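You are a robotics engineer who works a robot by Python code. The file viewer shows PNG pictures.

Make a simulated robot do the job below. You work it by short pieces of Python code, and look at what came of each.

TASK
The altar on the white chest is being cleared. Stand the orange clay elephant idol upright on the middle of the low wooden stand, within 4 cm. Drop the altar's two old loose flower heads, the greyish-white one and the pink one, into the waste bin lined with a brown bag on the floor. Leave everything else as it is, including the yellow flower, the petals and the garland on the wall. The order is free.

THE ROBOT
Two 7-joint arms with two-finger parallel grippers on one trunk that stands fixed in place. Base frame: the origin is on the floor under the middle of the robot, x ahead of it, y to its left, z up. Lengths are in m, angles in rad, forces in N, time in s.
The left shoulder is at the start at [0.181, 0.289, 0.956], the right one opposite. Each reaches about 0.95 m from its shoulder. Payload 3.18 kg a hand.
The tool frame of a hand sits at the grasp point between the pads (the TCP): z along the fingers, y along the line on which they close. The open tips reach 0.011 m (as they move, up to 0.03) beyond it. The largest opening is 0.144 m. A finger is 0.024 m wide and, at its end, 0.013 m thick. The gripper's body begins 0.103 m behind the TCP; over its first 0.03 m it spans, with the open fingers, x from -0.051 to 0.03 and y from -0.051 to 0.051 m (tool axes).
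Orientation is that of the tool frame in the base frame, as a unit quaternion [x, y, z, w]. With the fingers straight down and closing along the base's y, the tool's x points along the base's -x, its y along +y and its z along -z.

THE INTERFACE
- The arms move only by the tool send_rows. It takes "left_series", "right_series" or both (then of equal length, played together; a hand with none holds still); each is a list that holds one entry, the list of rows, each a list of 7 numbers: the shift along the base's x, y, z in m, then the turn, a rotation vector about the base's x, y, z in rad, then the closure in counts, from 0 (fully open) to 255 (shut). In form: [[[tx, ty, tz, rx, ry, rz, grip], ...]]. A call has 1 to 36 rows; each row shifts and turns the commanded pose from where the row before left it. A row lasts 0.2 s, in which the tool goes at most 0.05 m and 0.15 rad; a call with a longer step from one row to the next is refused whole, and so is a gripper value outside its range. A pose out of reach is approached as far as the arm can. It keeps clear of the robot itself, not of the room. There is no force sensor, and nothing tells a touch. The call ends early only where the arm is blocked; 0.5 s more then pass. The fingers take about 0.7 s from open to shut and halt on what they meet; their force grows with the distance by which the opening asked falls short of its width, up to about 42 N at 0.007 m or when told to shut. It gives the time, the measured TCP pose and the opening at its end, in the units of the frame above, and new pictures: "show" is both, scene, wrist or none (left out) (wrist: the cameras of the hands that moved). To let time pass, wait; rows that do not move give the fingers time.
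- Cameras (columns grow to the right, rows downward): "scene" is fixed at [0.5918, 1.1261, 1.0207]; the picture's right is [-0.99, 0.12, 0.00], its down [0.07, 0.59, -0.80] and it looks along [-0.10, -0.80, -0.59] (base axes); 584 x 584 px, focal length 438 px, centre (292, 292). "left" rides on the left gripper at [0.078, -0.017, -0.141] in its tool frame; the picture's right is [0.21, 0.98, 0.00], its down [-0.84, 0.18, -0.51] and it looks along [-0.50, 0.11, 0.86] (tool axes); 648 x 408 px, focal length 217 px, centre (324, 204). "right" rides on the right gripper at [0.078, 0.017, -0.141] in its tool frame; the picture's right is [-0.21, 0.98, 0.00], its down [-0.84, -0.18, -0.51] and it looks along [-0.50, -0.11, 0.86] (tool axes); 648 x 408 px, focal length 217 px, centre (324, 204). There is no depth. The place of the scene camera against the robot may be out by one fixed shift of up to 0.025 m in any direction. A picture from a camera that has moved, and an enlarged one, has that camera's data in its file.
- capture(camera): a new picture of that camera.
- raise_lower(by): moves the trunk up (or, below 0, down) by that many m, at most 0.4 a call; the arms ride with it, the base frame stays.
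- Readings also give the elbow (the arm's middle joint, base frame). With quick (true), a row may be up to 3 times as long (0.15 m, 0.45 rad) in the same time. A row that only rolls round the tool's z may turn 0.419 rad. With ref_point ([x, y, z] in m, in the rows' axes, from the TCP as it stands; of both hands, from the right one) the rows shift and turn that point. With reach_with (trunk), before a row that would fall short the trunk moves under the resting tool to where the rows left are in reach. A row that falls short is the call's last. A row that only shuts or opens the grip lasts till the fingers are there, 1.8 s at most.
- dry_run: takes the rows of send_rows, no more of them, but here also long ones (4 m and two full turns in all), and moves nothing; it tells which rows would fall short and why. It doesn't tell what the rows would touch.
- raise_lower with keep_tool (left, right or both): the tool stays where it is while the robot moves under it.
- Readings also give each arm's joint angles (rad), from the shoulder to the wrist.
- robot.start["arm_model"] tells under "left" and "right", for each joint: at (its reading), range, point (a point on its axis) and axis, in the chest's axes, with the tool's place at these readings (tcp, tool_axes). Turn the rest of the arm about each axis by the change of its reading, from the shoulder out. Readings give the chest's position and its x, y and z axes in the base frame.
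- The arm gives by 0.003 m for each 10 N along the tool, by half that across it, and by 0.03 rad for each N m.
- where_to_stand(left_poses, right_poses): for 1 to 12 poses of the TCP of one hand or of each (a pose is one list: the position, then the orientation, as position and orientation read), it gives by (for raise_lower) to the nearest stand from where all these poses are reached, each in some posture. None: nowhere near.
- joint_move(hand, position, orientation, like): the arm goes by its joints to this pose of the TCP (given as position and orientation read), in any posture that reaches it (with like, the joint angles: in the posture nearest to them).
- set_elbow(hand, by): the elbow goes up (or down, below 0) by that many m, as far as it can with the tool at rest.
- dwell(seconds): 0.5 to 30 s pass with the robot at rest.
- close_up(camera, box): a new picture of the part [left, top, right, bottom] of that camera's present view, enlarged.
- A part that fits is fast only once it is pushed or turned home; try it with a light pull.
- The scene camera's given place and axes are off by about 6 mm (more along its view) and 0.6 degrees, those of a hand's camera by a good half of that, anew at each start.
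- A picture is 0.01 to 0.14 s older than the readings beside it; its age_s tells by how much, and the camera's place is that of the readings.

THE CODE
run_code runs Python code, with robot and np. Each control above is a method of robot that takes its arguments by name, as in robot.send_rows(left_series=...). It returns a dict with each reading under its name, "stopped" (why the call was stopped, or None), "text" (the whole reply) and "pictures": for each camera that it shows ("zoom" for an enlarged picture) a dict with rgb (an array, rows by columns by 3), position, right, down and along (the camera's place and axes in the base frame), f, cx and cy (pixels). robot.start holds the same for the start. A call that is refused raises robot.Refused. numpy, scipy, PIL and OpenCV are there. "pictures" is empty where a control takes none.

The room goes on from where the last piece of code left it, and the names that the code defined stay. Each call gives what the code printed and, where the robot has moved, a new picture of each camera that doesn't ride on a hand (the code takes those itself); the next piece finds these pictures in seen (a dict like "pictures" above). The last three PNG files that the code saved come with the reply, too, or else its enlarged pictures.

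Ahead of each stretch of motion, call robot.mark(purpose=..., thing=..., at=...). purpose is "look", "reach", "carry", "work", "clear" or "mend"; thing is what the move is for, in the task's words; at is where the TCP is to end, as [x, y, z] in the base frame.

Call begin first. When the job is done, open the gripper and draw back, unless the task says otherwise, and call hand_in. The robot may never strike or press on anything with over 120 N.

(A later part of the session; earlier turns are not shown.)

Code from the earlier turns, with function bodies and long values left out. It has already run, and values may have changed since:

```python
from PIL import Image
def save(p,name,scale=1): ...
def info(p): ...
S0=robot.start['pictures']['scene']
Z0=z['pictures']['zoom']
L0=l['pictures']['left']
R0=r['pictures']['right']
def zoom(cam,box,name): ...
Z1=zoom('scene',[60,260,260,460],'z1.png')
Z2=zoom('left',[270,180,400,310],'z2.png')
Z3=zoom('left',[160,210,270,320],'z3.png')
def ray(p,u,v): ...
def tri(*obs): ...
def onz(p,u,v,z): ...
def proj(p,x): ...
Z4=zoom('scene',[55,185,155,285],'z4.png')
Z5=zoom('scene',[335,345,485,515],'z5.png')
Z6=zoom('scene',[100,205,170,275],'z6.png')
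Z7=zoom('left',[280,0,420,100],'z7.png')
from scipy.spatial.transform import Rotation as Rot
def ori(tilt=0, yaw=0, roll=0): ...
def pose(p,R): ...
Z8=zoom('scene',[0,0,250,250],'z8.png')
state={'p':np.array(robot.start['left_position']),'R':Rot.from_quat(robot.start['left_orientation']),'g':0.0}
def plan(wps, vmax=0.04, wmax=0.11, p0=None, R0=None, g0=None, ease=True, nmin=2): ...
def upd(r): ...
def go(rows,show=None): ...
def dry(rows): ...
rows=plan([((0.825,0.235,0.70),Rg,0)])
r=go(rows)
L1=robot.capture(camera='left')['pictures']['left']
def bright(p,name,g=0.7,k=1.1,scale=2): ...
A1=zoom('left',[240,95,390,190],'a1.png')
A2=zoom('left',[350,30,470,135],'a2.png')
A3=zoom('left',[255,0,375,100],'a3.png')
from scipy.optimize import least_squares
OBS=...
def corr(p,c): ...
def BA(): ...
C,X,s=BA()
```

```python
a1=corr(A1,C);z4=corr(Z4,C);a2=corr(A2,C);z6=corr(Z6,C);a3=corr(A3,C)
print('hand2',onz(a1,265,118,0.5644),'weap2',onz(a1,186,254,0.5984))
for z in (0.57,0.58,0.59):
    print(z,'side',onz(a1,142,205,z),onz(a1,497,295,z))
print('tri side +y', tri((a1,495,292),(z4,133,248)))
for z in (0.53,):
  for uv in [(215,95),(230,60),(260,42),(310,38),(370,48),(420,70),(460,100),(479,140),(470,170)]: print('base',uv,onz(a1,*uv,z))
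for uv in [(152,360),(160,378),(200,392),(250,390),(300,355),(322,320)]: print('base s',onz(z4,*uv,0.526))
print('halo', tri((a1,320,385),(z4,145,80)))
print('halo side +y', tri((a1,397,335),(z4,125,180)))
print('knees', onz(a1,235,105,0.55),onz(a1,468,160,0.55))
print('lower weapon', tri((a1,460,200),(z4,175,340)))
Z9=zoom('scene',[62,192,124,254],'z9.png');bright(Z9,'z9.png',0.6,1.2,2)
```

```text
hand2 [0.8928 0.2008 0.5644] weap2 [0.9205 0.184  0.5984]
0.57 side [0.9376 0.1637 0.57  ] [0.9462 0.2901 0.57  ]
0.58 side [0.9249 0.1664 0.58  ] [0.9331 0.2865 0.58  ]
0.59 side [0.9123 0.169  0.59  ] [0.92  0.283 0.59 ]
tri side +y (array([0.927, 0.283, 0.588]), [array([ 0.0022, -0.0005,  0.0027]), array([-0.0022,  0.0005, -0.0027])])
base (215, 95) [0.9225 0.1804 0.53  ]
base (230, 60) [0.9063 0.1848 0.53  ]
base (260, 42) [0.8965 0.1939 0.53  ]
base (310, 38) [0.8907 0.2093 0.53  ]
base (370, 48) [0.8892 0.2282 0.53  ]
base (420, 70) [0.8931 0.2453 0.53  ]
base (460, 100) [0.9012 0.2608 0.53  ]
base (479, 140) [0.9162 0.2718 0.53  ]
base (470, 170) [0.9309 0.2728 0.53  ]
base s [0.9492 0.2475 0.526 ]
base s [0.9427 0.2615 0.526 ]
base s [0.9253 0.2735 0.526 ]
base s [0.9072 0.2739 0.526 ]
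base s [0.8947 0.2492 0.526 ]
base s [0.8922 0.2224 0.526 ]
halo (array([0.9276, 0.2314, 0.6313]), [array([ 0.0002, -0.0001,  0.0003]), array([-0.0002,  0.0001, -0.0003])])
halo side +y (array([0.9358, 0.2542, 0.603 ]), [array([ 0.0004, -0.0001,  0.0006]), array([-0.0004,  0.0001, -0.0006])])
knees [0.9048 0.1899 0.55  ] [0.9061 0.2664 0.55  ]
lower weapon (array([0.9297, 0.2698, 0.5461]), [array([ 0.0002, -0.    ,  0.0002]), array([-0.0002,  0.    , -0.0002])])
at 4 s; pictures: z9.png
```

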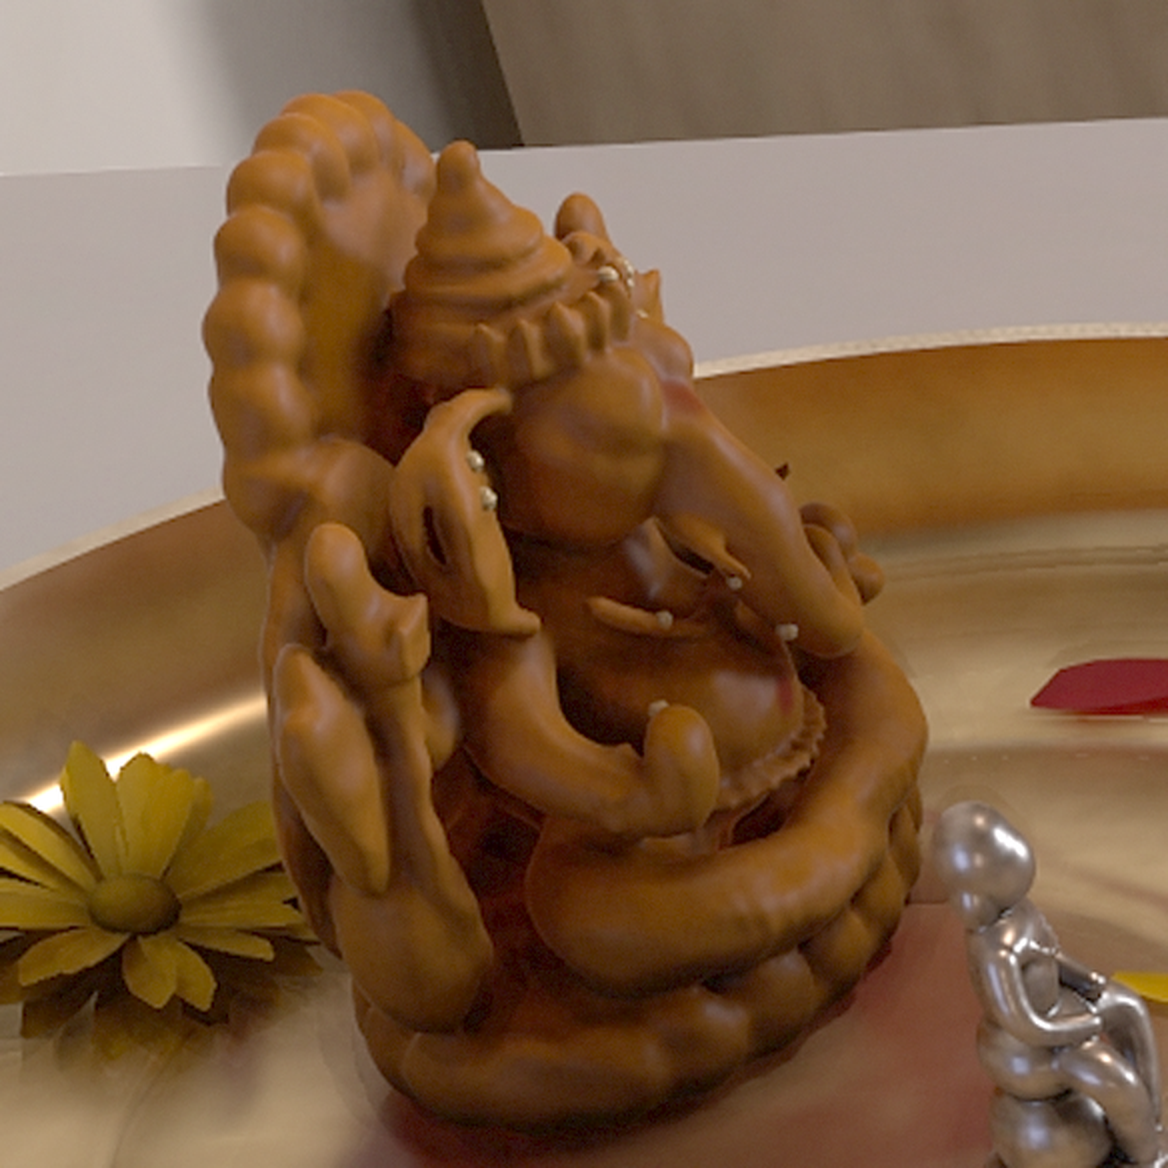

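```python
z9=corr(dict(Z9,cam='s'),C)
print(tri((a1,497,295),(z9,150,362)))
Rg=ori(35,-4)
G=np.array([0.929,0.226,0.579]);tz=Rg.apply([0,0,1])
rows=plan([(G-0.06*tz,Rg,0),(G,Rg,0)],vmax=0.025)
dry(rows)
```

```text
(array([0.9292, 0.2851, 0.5844]), [array([ 0.0007, -0.0001,  0.0008]), array([-0.0007,  0.0001, -0.0008])])
9 left hand would fall short: row 6, 7, 8, 9 (row 6: joint 2 at its end (1 is at the shoulder); short by 0.019 m and 0.0 rad; another posture of the arm reaches the last pose; with reach_with the robot looks for a place from which the rows are in reach)
at 4 s; pictures: scene
```

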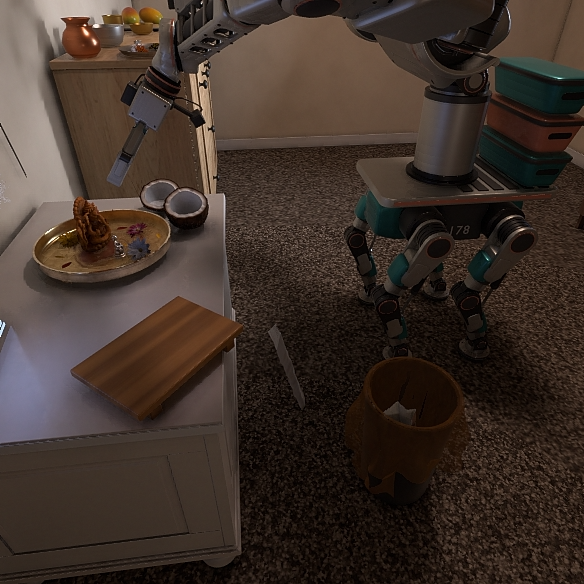

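```python
AM=robot.start['arm_model']['left']
q0=np.array(AM['at']);PT=np.array(AM['point']);AX=np.array(AM['axis']);AX/=np.linalg.norm(AX,axis=1)[:,None];RG=np.array(AM['range'])
def fk(q,chest):
    cp,cA=chest
    R=np.eye(3);t=np.zeros(3);pts=[]
    for i in range(7):
        pts.append(R@PT[i]+t)
        Ri=Rot.from_rotvec(AX[i]*(q[i]-q0[i])).as_matrix()
        t=R@(PT[i]-Ri@PT[i])+t;R=R@Ri
    p=R@np.array(AM['tcp'])+t;M=R@np.array(AM['tool_axes']).T
    B=np.array(cA).T
    return B@p+cp,Rot.from_matrix(B@M),[B@x+cp for x in pts]
chest=(np.array(r['chest position']),np.array(r['chest axes']))
qn=np.array(r['left_joint angles'])
p,R,pts=fk(qn,chest);print(p,R.as_quat(),pts[3])
def ik(p,R,qi,chest=chest,w=0.003,m=0.01):
    def res(q):
        a,b,_=fk(q,chest);return np.r_[(a-p),0.3*(b*R.inv()).as_rotvec(),w*(q-qi)*0.1]
    s=least_squares(res,np.clip(qi,RG[:,0]+m+1e-4,RG[:,1]-m-1e-4),bounds=(RG[:,0]+m,RG[:,1]-m))
    return s.x,np.linalg.norm(s.fun[:6])
for t in (35,40,45,50,55,60):
    q,e=ik(G,ori(t,-4),qn);print(t,q,round(e,4))
for t in (38,42,46,50):
    print(t,end=' ');Rt=ori(t,-4);dry(plan([(G-0.06*Rt.apply([0,0,1]),Rt,0),(G,Rt,0)],vmax=0.025))
```

```text
[0.8241 0.2334 0.7018] [-0.0008  0.9538  0.      0.3003] [0.4832 0.4823 1.0216]
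35 [-1.1419  2.5556  1.5371  1.2978  1.1706 -0.9612  1.1461] 0.039
40 [-1.1419  2.5556  1.4976  1.3174  1.037  -0.9004  1.2412] 0.0305
45 [-1.1419  2.5556  1.4531  1.3369  0.8827 -0.8483  1.3638] 0.0236
50 [-1.1419  2.5556  1.4041  1.3553  0.7087 -0.81    1.515 ] 0.0187
55 [-1.1419  2.5556  1.3515  1.3718  0.5215 -0.7906  1.6904] 0.016
60 [-1.1419  2.5556  1.297   1.3852  0.3335 -0.7933  1.879 ] 0.0157
38 9 left hand would fall short: row 6, 7, 8, 9 (row 6: joint 1, 2 at its end (1 is at the shoulder); short by 0.006 m and 0.0 rad; another posture of the arm reaches the last pose; with reach_with the robot looks for a place from which the rows are in reach)
42 9 left hand would fall short: row 7, 8, 9 (row 7: joint 1, 2 at its end (1 is at the shoulder); short by 0.012 m and 0.0 rad; another posture of the arm reaches the last pose; with reach_with the robot looks for a place from which the rows are in reach)
46 9 left hand would fall short: row 8, 9 (row 8: joint 1, 2 at its end (1 is at the shoulder); short by 0.018 m and 0.0 rad; another posture of the arm reaches the last pose; with reach_with the robot looks for a place from which the rows are in reach)
50 9 left hand would fall short: row 8, 9 (row 8: joint 1, 2 at its end (1 is at the shoulder); short by 0.012 m and 0.0 rad; another posture of the arm reaches the last pose; with reach_with the robot looks for a place from which the rows are in reach)
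at 4 s; pictures: scene
```

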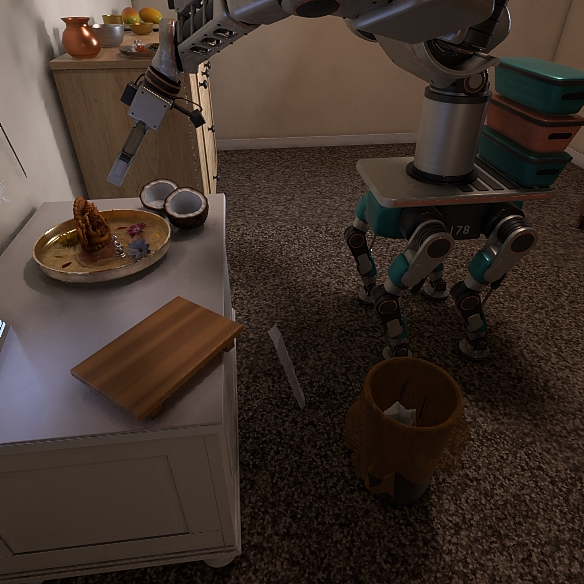

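```python
def chest_at(th):
    s,c=np.sin(th),np.cos(th)
    return (np.array([0.2565*s,0,0.7734+0.2565*c]),np.array([[c,0,-s],[0,1,0],[s,0,c]]))
for th in (40.3,46,50,54.5):
    ch=chest_at(np.radians(th));sh=ch[0]+ch[1].T@PT[1];print('pitch',th,'shoulder',sh)
    for name,p,R in [('idol35',G,ori(35,-4)),('idol42',G,ori(42,-4)),('idol50',G,ori(50,-4)),('pink15',(0.836,0.192,0.545),ori(15,0)),('pink25',(0.836,0.192,0.545),ori(25,0)),('pink25y',(0.836,0.192,0.545),ori(25,-30)),('pink35',(0.836,0.192,0.545),ori(35,0)),('grey',(0.82,0.295,0.545),ori(15,-30)),('stand',(0.737,0.613,0.6),ori(35,-4))]:
        q,e=ik(np.array(p),R,qn,ch);print('  ',name,q,round(e,4))
```

```text
pitch 40.3 shoulder [0.1809 0.2886 0.9561]
   idol35 [-1.1419  2.5556  1.5424  1.2994  1.1695 -0.9659  1.1467] 0.0387
   idol42 [-1.1419  2.5556  1.4857  1.3268  0.9774 -0.8829  1.2864] 0.0271
   idol50 [-1.1419  2.5556  1.4093  1.3568  0.7094 -0.8144  1.5132] 0.0182
   pink15 [-1.1419  2.5556  1.5398  1.4162  1.5068 -1.2882  1.2814] 0.0498
   pink25 [-1.1419  2.5556  1.4833  1.48    1.2864 -1.1973  1.4105] 0.031
   pink25y [-1.1419  2.5556  1.4958  1.3559  1.5084 -1.0163  0.6235] 0.01
   pink35 [-1.1419  2.5556  1.4076  1.5449  1.0264 -1.1323  1.599 ] 0.0177
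   grey [-0.9985  2.5056  1.2965  1.2306  1.8603 -1.1049  0.3942] 0.0
   stand [-0.8058  1.7903  1.0678  1.5148  1.6741 -0.6057  0.3022] 0.0
pitch 46 shoulder [0.1982 0.2886 0.9373]
   idol35 [-1.0322  2.5556  1.5709  1.3405  1.192  -1.0566  1.1856] 0.0238
   idol42 [-1.0686  2.5556  1.5709  1.372   0.9942 -1.0025  1.2972] 0.0115
   idol50 [-1.1187  2.5556  1.5703  1.403   0.7383 -0.9566  1.4551] 0.0008
   pink15 [-1.0359  2.5556  1.5708  1.4575  1.533  -1.3775  1.3362] 0.037
   pink25 [-1.0752  2.5556  1.5708  1.5278  1.3013 -1.3279  1.4535] 0.0181
   pink25y [-0.915   2.554   1.3363  1.42    1.5628 -0.9755  0.6939] 0.0
   pink35 [-1.131   2.5556  1.5707  1.5958  1.0415 -1.3063  1.5971] 0.0036
   grey [-0.8558  2.4503  1.2829  1.3475  1.842  -1.1273  0.4676] 0.0
   stand [-0.6716  1.72    1.0925  1.5944  1.6477 -0.675   0.3404] 0.0
pitch 50 shoulder [0.2091 0.2886 0.923 ]
   idol35 [-0.9402  2.5556  1.5709  1.3693  1.2175 -1.1119  1.2175] 0.0145
   idol42 [-0.9772  2.5556  1.5707  1.4052  1.0212 -1.063   1.3288] 0.002
   idol50 [-0.8293  2.553   1.2557  1.4727  0.7663 -0.9013  1.6677] 0.0
   pink15 [-0.9442  2.5556  1.5708  1.486   1.5627 -1.4268  1.3749] 0.0291
   pink25 [-0.9836  2.5556  1.5708  1.5621  1.332  -1.3839  1.4946] 0.0105
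   pink25y [-0.7363  2.5452  1.2041  1.4891  1.5907 -0.9145  0.7417] 0.0
   pink35 [-0.8972  2.5552  1.3692  1.6481  1.0958 -1.2557  1.7076] 0.0
   grey [-0.7586  2.4156  1.282   1.4184  1.8353 -1.1513  0.5128] 0.0
   stand [-0.5926  1.6737  1.1293  1.6438  1.6423 -0.7306  0.3598] 0.0
pitch 54.5 shoulder [0.2202 0.2886 0.9062]
   idol35 [-0.8341  2.5556  1.5708  1.4006  1.2501 -1.1734  1.2522] 0.0052
   idol42 [-0.6807  2.555   1.2692  1.4701  1.0806 -0.968   1.4768] 0.0
   idol50 [-0.6819  2.533   1.1975  1.5457  0.7897 -0.927   1.7206] 0.0
   pink15 [-0.8385  2.5556  1.5708  1.5168  1.5995 -1.4809  1.4173] 0.0212
   pink25 [-0.8776  2.5556  1.5707  1.5993  1.3706 -1.445   1.5395] 0.003
   pink25y [-0.6349  2.5126  1.2202  1.558   1.5848 -0.9573  0.7879] 0.0
   pink35 [-0.6965  2.5518  1.2414  1.7136  1.1337 -1.2269  1.7842] 0.0
   grey [-0.6529  2.3802  1.2896  1.4883  1.8341 -1.186   0.5582] 0.0
   stand [-0.5142  1.6267  1.1825  1.693   1.6476 -0.7954  0.3768] 0.0
at 4 s; pictures: none, as the robot has not moved
```

```python
robot.mark(purpose='reach',thing='orange clay elephant idol',at=G.tolist())
r=robot.raise_lower(by=-0.05,keep_tool='both');print(r['text']);upd(r)
chest=(np.array(r['chest position']),np.array(r['chest axes']));qn=np.array(r['left_joint angles'])
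for t in (38,42,46,50):
    print(t,end=' ');Rt=ori(t,-4);dry(plan([(G-0.06*Rt.apply([0,0,1]),Rt,0),(G,Rt,0)],vmax=0.025))
```

```text
time_s: 5.3
left_position: [0.8236, 0.2345, 0.7031]
left_orientation: [-0.002, 0.952, -0.001, 0.305]
left_grip_width: 0.1439
left_joint angles: [-0.379, 2.435, 1.161, 1.829, 1.491, -1.255, 1.635]
left_elbow: [0.4885, 0.5036, 0.9837]
right_position: [0.7131, -0.4323, 0.8137]
right_orientation: [0.001, 1.0, 0.0, -0.002]
right_grip_width: 0.1435
right_joint angles: [2.653, 0.977, -1.422, 1.506, -2.405, 2.435, 2.761]
right_elbow: [0.4259, -0.574, 0.9551]
trunk travel left (down, up): [0.0, 0.369]
chest position: [0.1911, -0.0, 0.9208]
chest axes: [[0.6389, 0.0, -0.7693], [0.0, 1.0, 0.0], [0.7693, 0.0, 0.6389]]
38 9 left hand would fall short: row 8, 9 (row 8: joint 2 at its end (1 is at the shoulder); short by 0.009 m and 0.0 rad; another posture of the arm reaches the last pose; with reach_with the robot looks for a place from which the rows are in reach)
42 9 left hand would fall short: row 9 (row 9: joint 2 at its end (1 is at the shoulder); short by 0.004 m and 0.0 rad; another posture of the arm reaches the last pose; with reach_with the robot looks for a place from which the rows are in reach)
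46 9 every row is in reach
50 9 every row is in reach
at 5 s; pictures: scene
```

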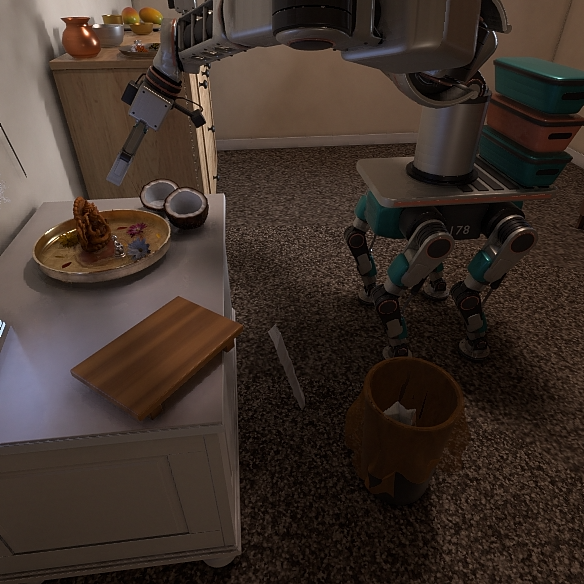

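```python
Rg=ori(49,-4);tz=Rg.apply([0,0,1]);G=np.array([0.931,0.226,0.581])
rows=plan([(G-0.06*tz,Rg,0),(G,Rg,0)],vmax=0.025)
SC=np.mean([X[k] for k in ('c1','c2','c3','c4')],axis=0);print('stand centre',SC)
PL=np.array([SC[0]+0.011,SC[1],0.602])
rows2=plan([(G+[-0.003,0,0.08],Rg,0),((0.84,0.42,0.68),Rg,0),(PL+[0,0,0.045],Rg,0),(PL,Rg,0)],p0=G,R0=Rg)
t=robot.dry_run(left_series=[rows+rows2])['text'];print(len(rows+rows2),t)
if 'every row' in t:
    r=go(rows)
    L2=robot.capture(camera='left')['pictures']['left'];save(L2,'l2.png',2)
    Z10=zoom('scene',[40,150,180,290],'z10.png');bright(Z10,'z10.png',0.7,1.1,2)
```

```text
stand centre [0.7267 0.6135 0.5451]
26 every row is in reach
time_s: 7.7
left_position: [0.9327, 0.2266, 0.5794]
left_orientation: [0.033, 0.911, -0.012, 0.411]
left_grip_width: 0.1439
left_joint angles: [-0.791, 2.562, 1.265, 1.449, 0.869, -0.906, 1.583]
left_elbow: [0.5196, 0.4674, 0.8655]
right_position: [0.714, -0.4332, 0.8144]
right_orientation: [0.001, 1.0, 0.0, -0.003]
right_grip_width: 0.1435
right_joint angles: [2.648, 0.977, -1.422, 1.506, -2.405, 2.431, 2.763]
right_elbow: [0.4259, -0.574, 0.9551]
left joints allow a turn about the tool's z of: [4.538, -1.745]
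trunk travel left (down, up): [0.0, 0.369]
chest position: [0.1912, -0.0, 0.9212]
chest axes: [[0.6396, 0.0, -0.7687], [0.0, 1.0, 0.0], [0.7687, 0.0, 0.6396]]
at 8 s; pictures: scene, l2.png, z10.png
```

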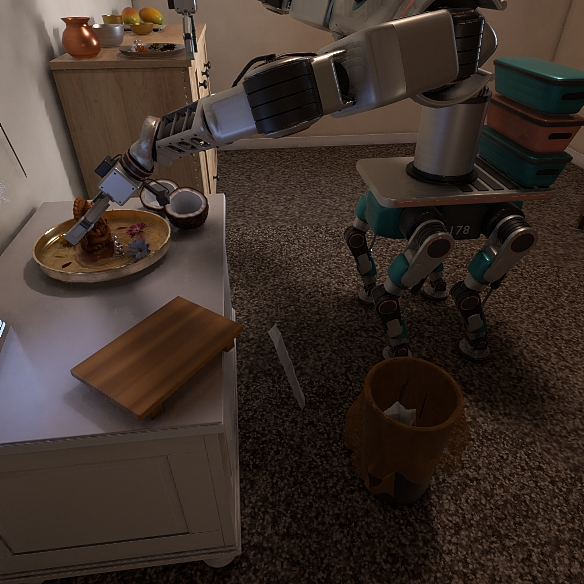

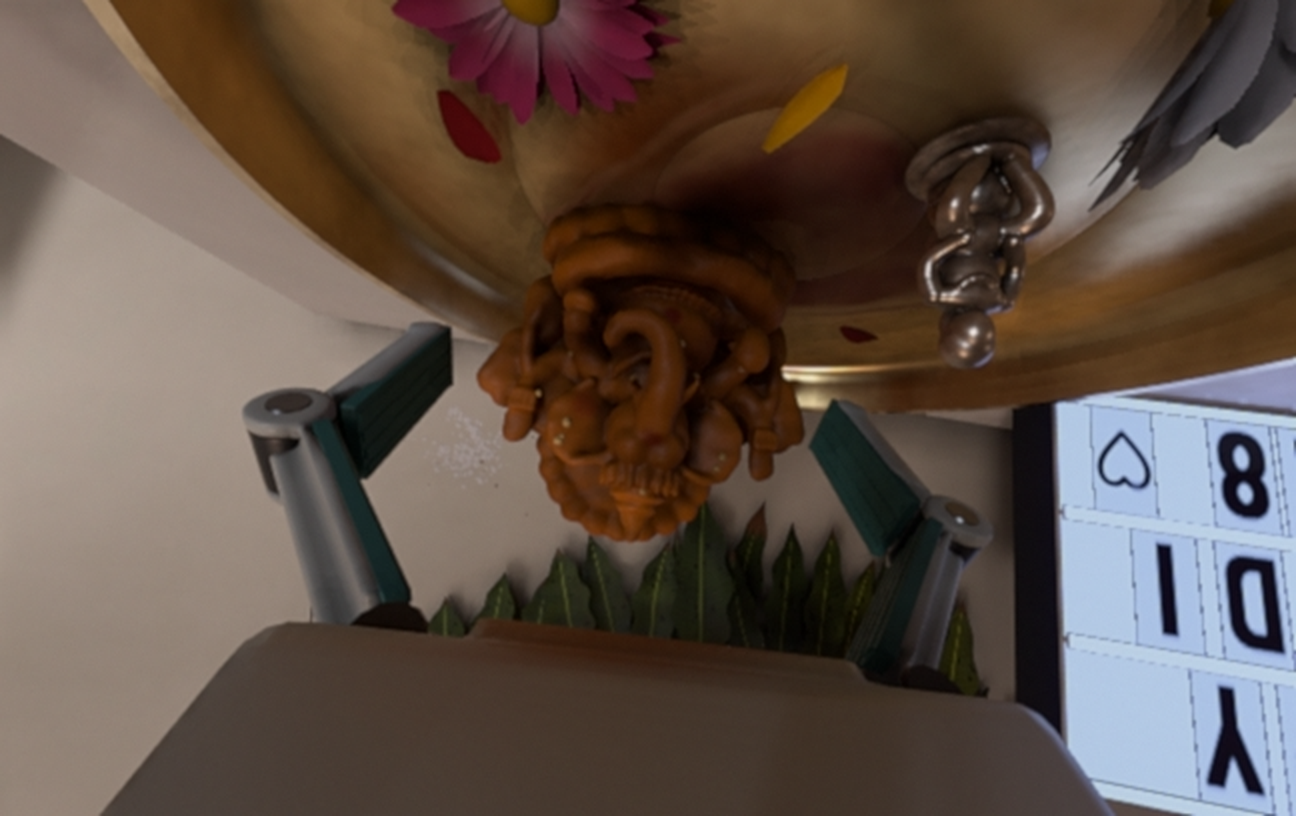

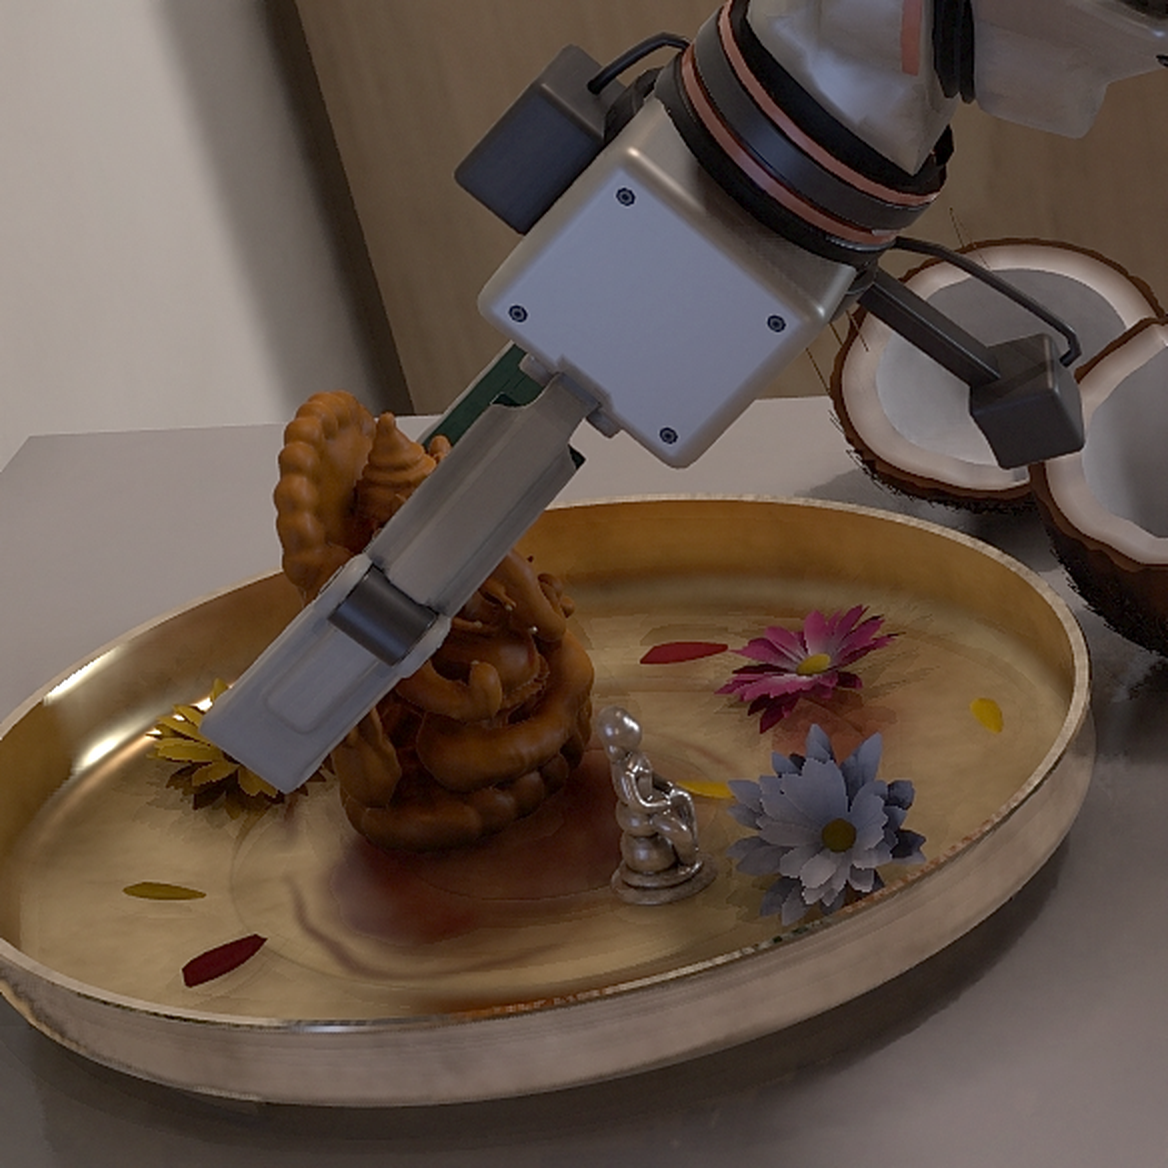

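```python
B1=zoom('left',[220,90,440,280],'b1.png');B1['cam']='l';L2['cam']='l';bright(B1,'b1.png',0.7,1.1,2)
l2=corr(L2,C)
for a,b in [((142,205),(239,188)),((497,295),(401.5,215)),((314,351),(317,265))]:
    x,e=tri((a1,*a),(l2,*b));print(x,e,'tool',state['R'].inv().apply(x-state['p']))
```

```text
[0.92   0.1672 0.5838] [array([-0.0001, -0.0002, -0.0001]), array([0.0001, 0.0002, 0.0001])] tool [ 0.0021 -0.0601 -0.0095]
[0.9323 0.2857 0.581 ] [array([ 0.0002, -0.0005,  0.0001]), array([-0.0002,  0.0005, -0.0001])] tool [ 0.0021  0.0589 -0.0043]
[0.9179 0.2273 0.6255] [array([ 0.    , -0.0003,  0.    ]), array([-0.    ,  0.0003, -0.    ])] tool [-0.0247 -0.0001 -0.0416]
at 8 s; pictures: b1.png
```

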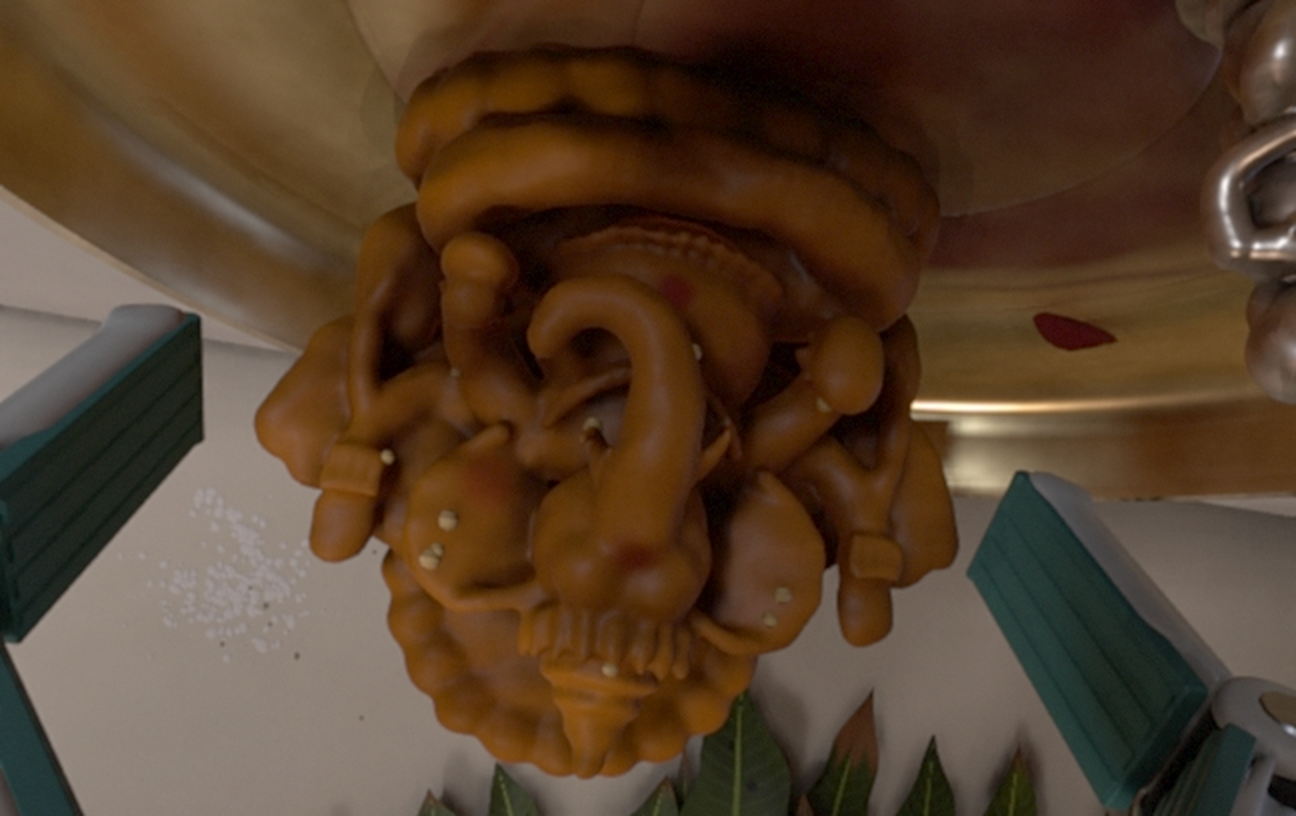

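```python
r=go([[0,0,0,0,0,0,35],[0,0,0,0,0,0,75]])
B2=zoom('left',[220,90,440,280],'b2.png');B2['cam']='l';bright(B2,'b2.png',0.7,1.1,2)
```

```text
time_s: 8.7
left_position: [0.9322, 0.2271, 0.5801]
left_orientation: [0.034, 0.911, -0.013, 0.412]
left_grip_width: 0.1186
left_joint angles: [-0.789, 2.562, 1.265, 1.449, 0.869, -0.906, 1.585]
left_elbow: [0.5218, 0.4652, 0.8665]
right_position: [0.7139, -0.4331, 0.8147]
right_orientation: [0.001, 1.0, 0.0, -0.003]
right_grip_width: 0.1435
right_joint angles: [2.648, 0.977, -1.422, 1.506, -2.405, 2.431, 2.763]
right_elbow: [0.4259, -0.574, 0.9551]
left joints allow a turn about the tool's z of: [4.538, -1.745]
trunk travel left (down, up): [0.0, 0.369]
chest position: [0.191, -0.0, 0.9212]
chest axes: [[0.6399, 0.0, -0.7685], [0.0, 1.0, 0.0], [0.7685, 0.0, 0.6399]]
at 9 s; pictures: scene, b2.png
```

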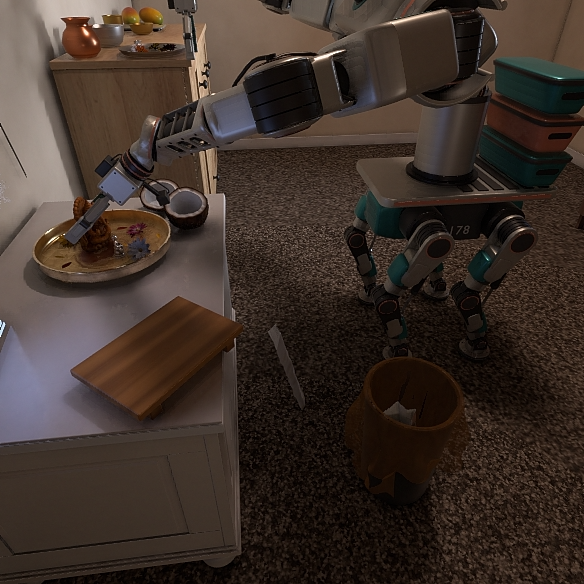

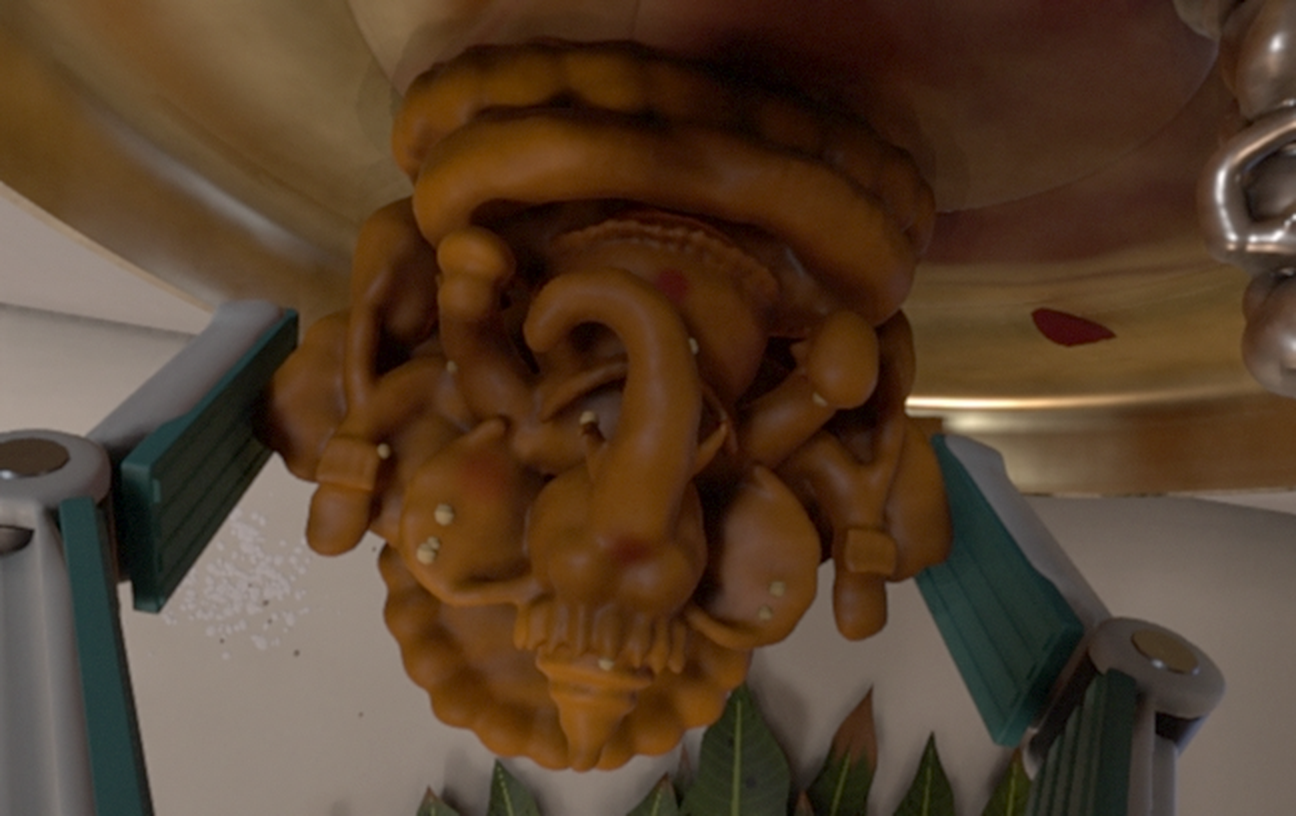

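```python
Gm=state['p'].copy();Rm=state['R']
robot.mark(purpose='carry',thing='orange clay elephant idol',at=PL.tolist())
state['g']=85
r=go(plan([(Gm+[-0.004,0,0.085],Rm,85)],vmax=0.025))
B3=zoom('left',[220,90,440,280],'b3.png');B3['cam']='l';bright(B3,'b3.png',0.7,1.1,2)
Z11=zoom('scene',[30,120,200,290],'z11.png');bright(Z11,'z11.png',0.7,1.1,2)
```

```text
time_s: 10.5
left_position: [0.9294, 0.2249, 0.6637]
left_orientation: [0.034, 0.91, -0.014, 0.413]
left_grip_width: 0.0957
left_joint angles: [-0.644, 2.517, 1.281, 1.553, 1.049, -1.009, 1.531]
left_elbow: [0.5195, 0.4768, 0.9157]
right_position: [0.714, -0.4331, 0.8144]
right_orientation: [0.001, 1.0, 0.0, -0.003]
right_grip_width: 0.1435
right_joint angles: [2.646, 0.977, -1.422, 1.506, -2.405, 2.431, 2.763]
right_elbow: [0.4259, -0.574, 0.9551]
left joints allow a turn about the tool's z of: [4.538, -1.745]
trunk travel left (down, up): [0.0, 0.369]
chest position: [0.1912, 0.0011, 0.9225]
chest axes: [[0.6406, 0.0, -0.7679], [0.0, 1.0, 0.0], [0.7679, 0.0, 0.6406]]
at 11 s; pictures: scene, b3.png, z11.png
```

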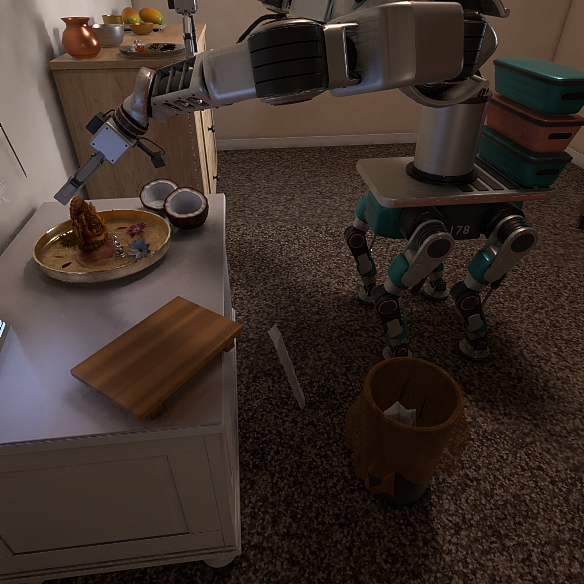

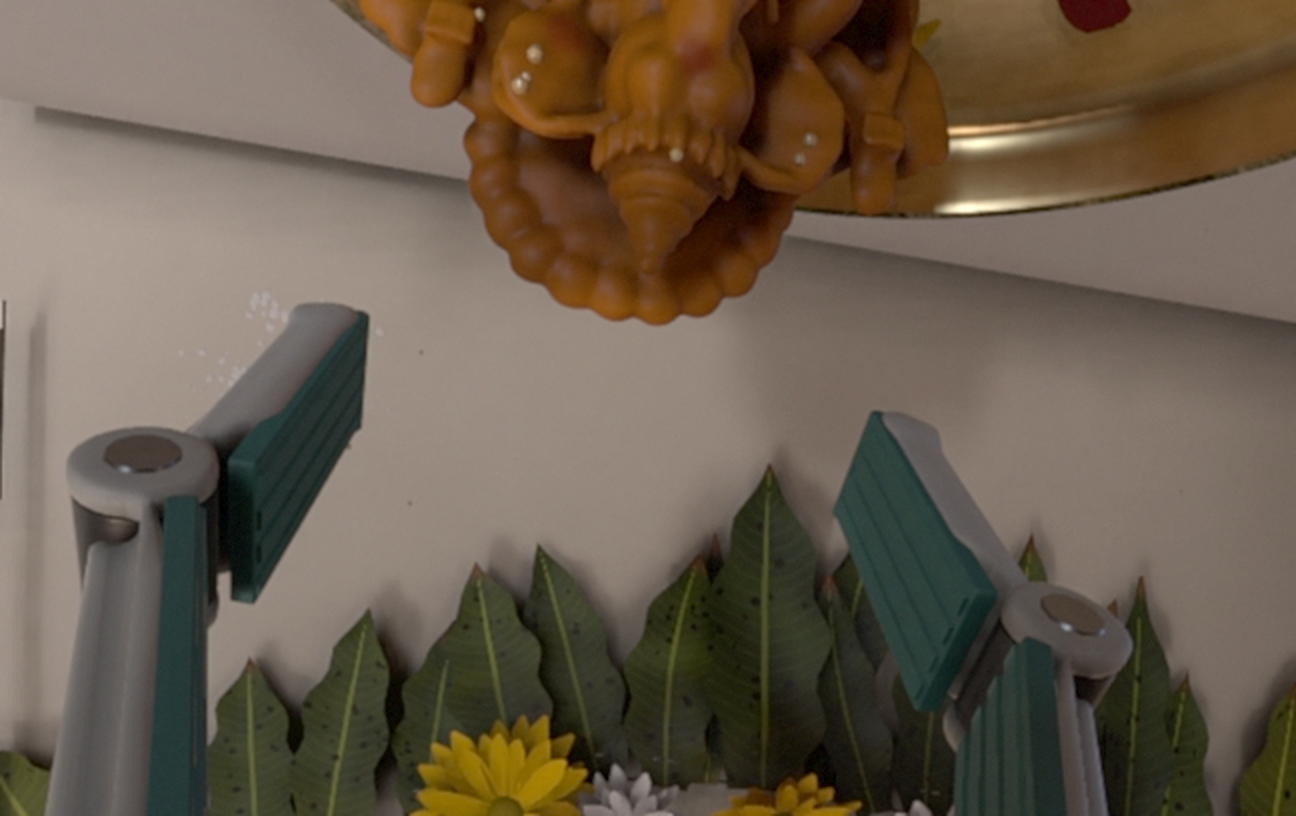

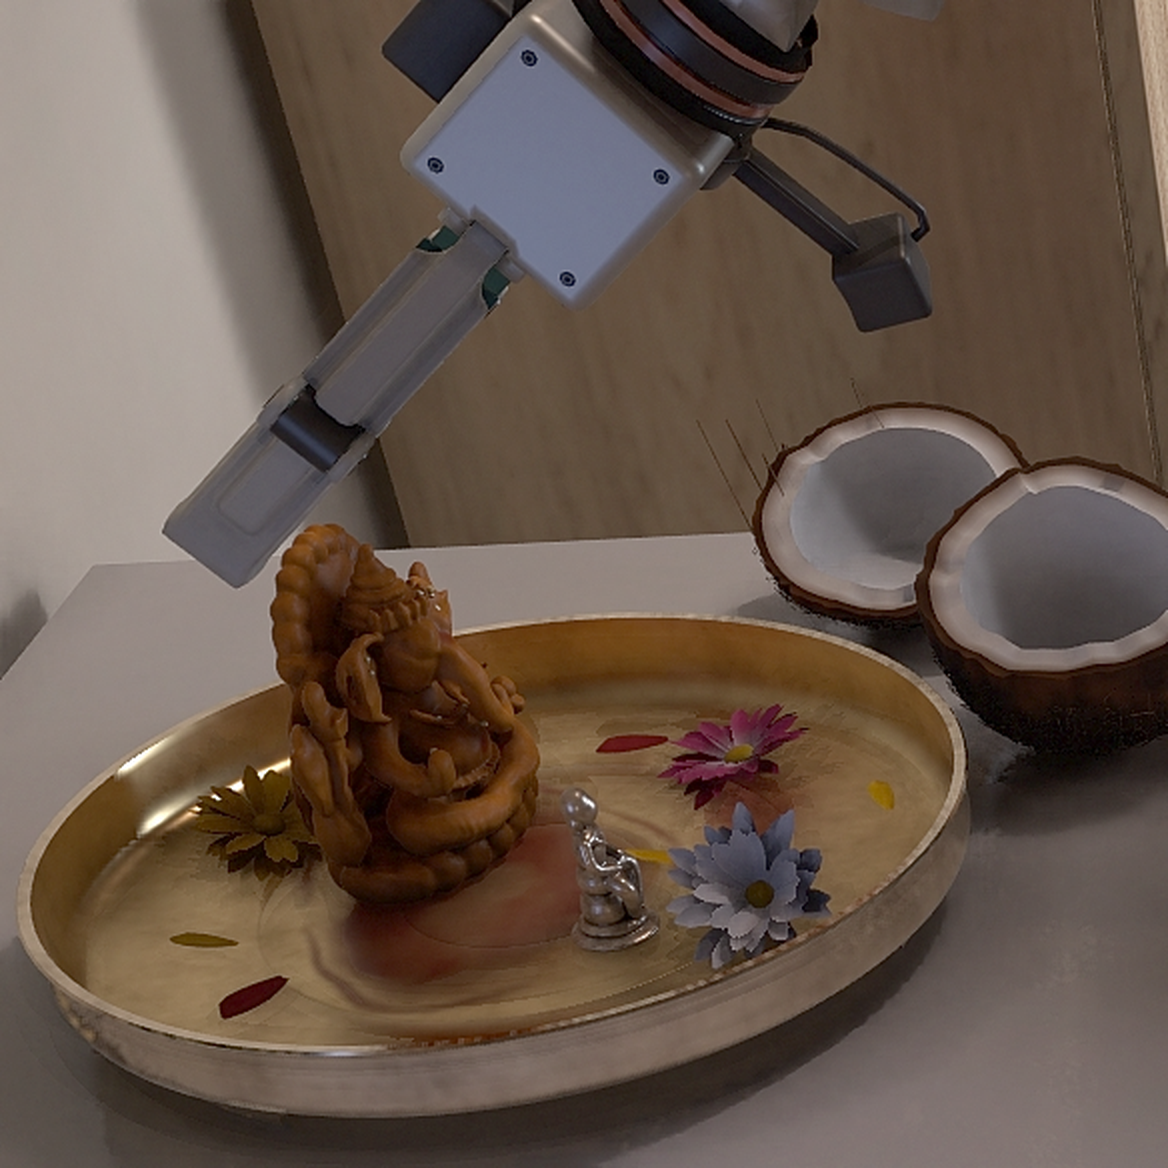

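```python
B4=zoom('left',[230,10,430,160],'b4.png');B4['cam']='l';bright(B4,'b4.png',0.7,1.1,2)
Z12=zoom('scene',[62,192,124,254],'z12.png');Z12['cam']='s';bright(Z12,'z12.png',0.6,1.2,2)
Z11['cam']='s';z11=corr(Z11,C)
print('yellow before',onz(z4,82,322,0.535),'now',onz(z11,134,412,0.535))
print('silver before',onz(z4,345,305,0.569),'now',onz(z11,290,403,0.569))
print(r['text'][:200])
```

```text
yellow before [0.9766 0.2315 0.535 ] now [0.977  0.2305 0.535 ]
silver before [0.8597 0.2915 0.569 ] now [0.8589 0.292  0.569 ]
time_s: 10.5
left_position: [0.9294, 0.2249, 0.6637]
left_orientation: [0.034, 0.91, -0.014, 0.413]
left_grip_width: 0.0957
left_joint angles: [-0.644, 2.517, 1.281, 1.553, 1.049, -1.009, 1.531]
left_
at 11 s; pictures: b4.png, z12.png
```

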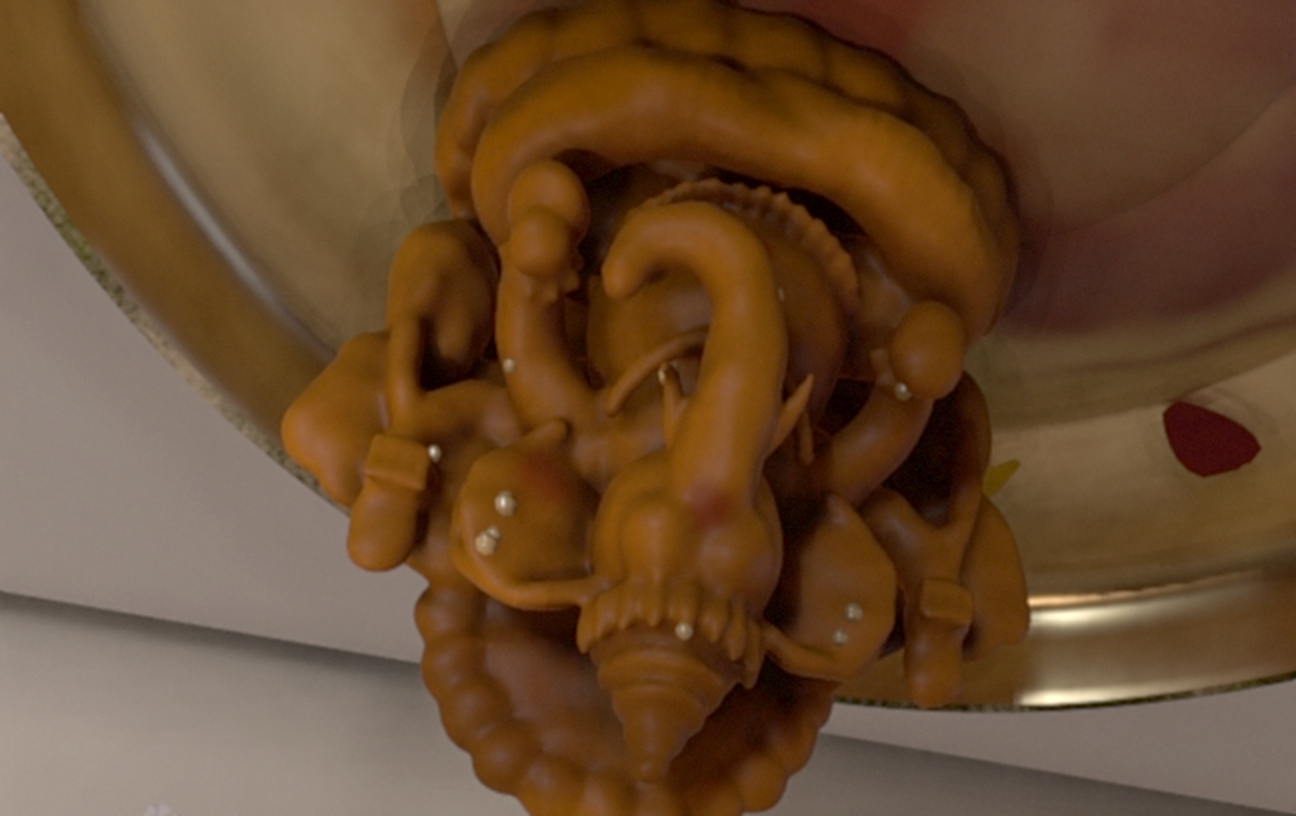

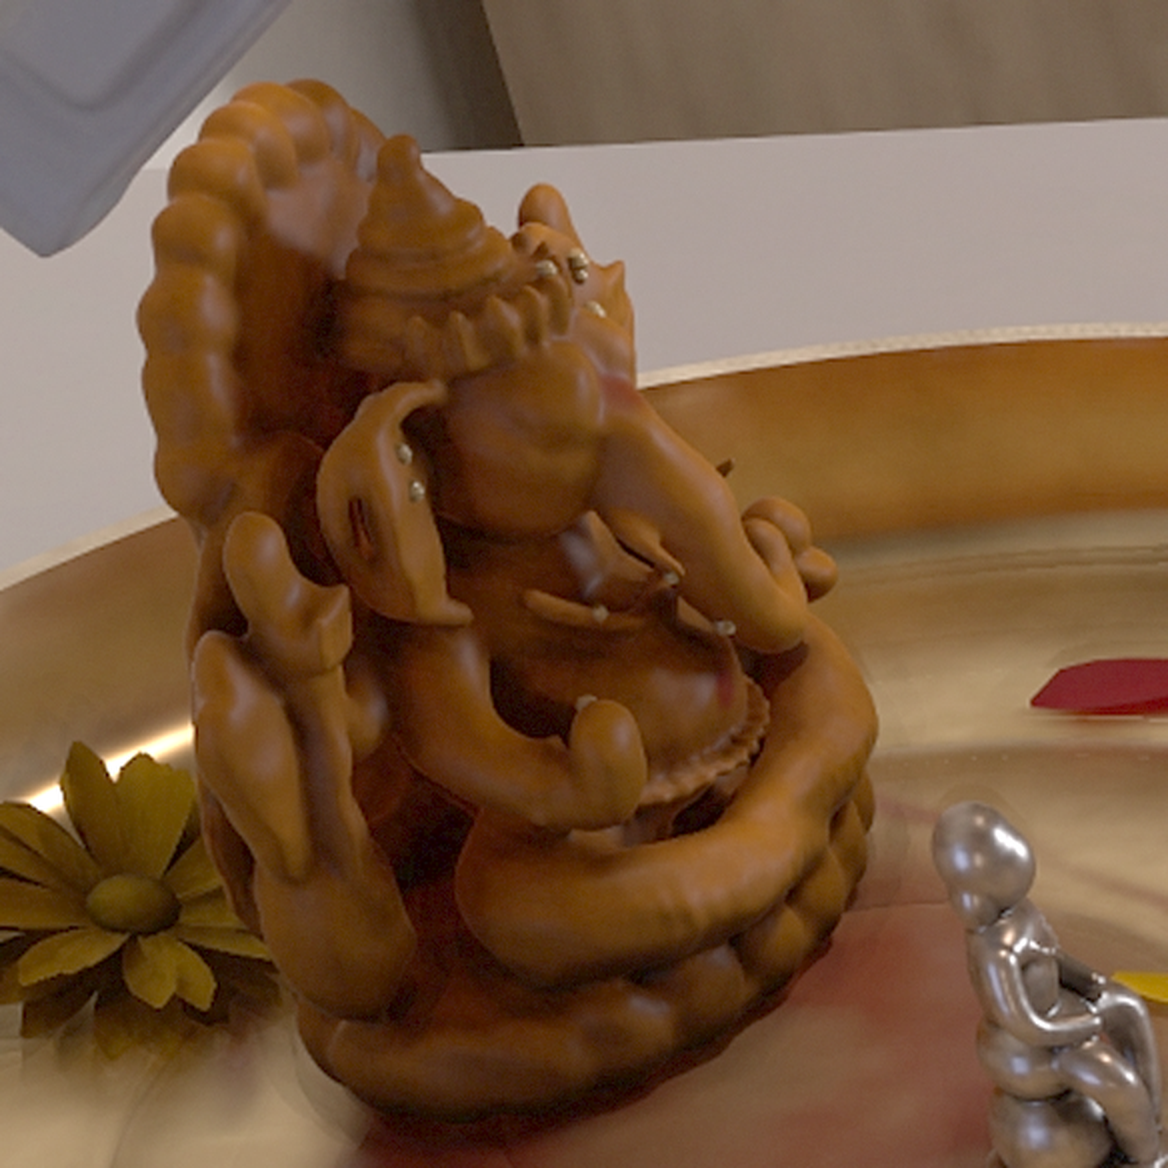

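```python
b4=corr(B4,C);z12=corr(Z12,C);b1=corr(B1,C)
for n,a,b,a0,b0 in [('crown',(325,385),(200,75),(314,351),(229,78)),('bead',(342,315.5),(273,134),(328,288.5),(303.5,137)),('ear+',(426.5,305.5),(208,246),(408,285),(244,249)),('weap+',(466,342),(126,266),(451,320),(167,271)),('weap-',(189,274),(271,100),(186,254),(288,104)),('hand',(463,175),(303,372),(435,175),(341,375))]:
    x,e=tri((b4,*a),(z12,*b));x0,e0=tri((a1,*a0),(z9,*b0));print(n,x,np.linalg.norm(e[0]).round(4),x0,np.linalg.norm(e0[0]).round(4),x-x0)
print('leaf',onz(b4,142,215,0.583),onz(b4,514,308,0.583))
```

```text
crown [0.9248 0.224  0.6262] 0.001 [0.9171 0.2276 0.6258] 0.0 [ 0.0077 -0.0036  0.0004]
bead [0.9124 0.2251 0.6116] 0.001 [0.9046 0.2282 0.6114] 0.0004 [ 0.0078 -0.0031  0.0003]
ear+ [0.9245 0.2495 0.5963] 0.001 [0.9154 0.2531 0.5963] 0.0004 [ 0.0092 -0.0036 -0.    ]
weap+ [0.9365 0.2654 0.5992] 0.0002 [0.9262 0.2698 0.5992] 0.0004 [ 0.0103 -0.0044  0.0001]
weap- [0.9267 0.1797 0.5994] 0.0004 [0.921  0.1839 0.599 ] 0.0009 [ 0.0056 -0.0041  0.0004]
hand [0.9107 0.2522 0.5643] 0.0003 [0.9012 0.2552 0.5643] 0.0003 [ 0.0096 -0.003   0.0001]
leaf [0.9276 0.1623 0.583 ] [0.9394 0.2805 0.583 ]
at 11 s; pictures: none, as the robot has not moved
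```

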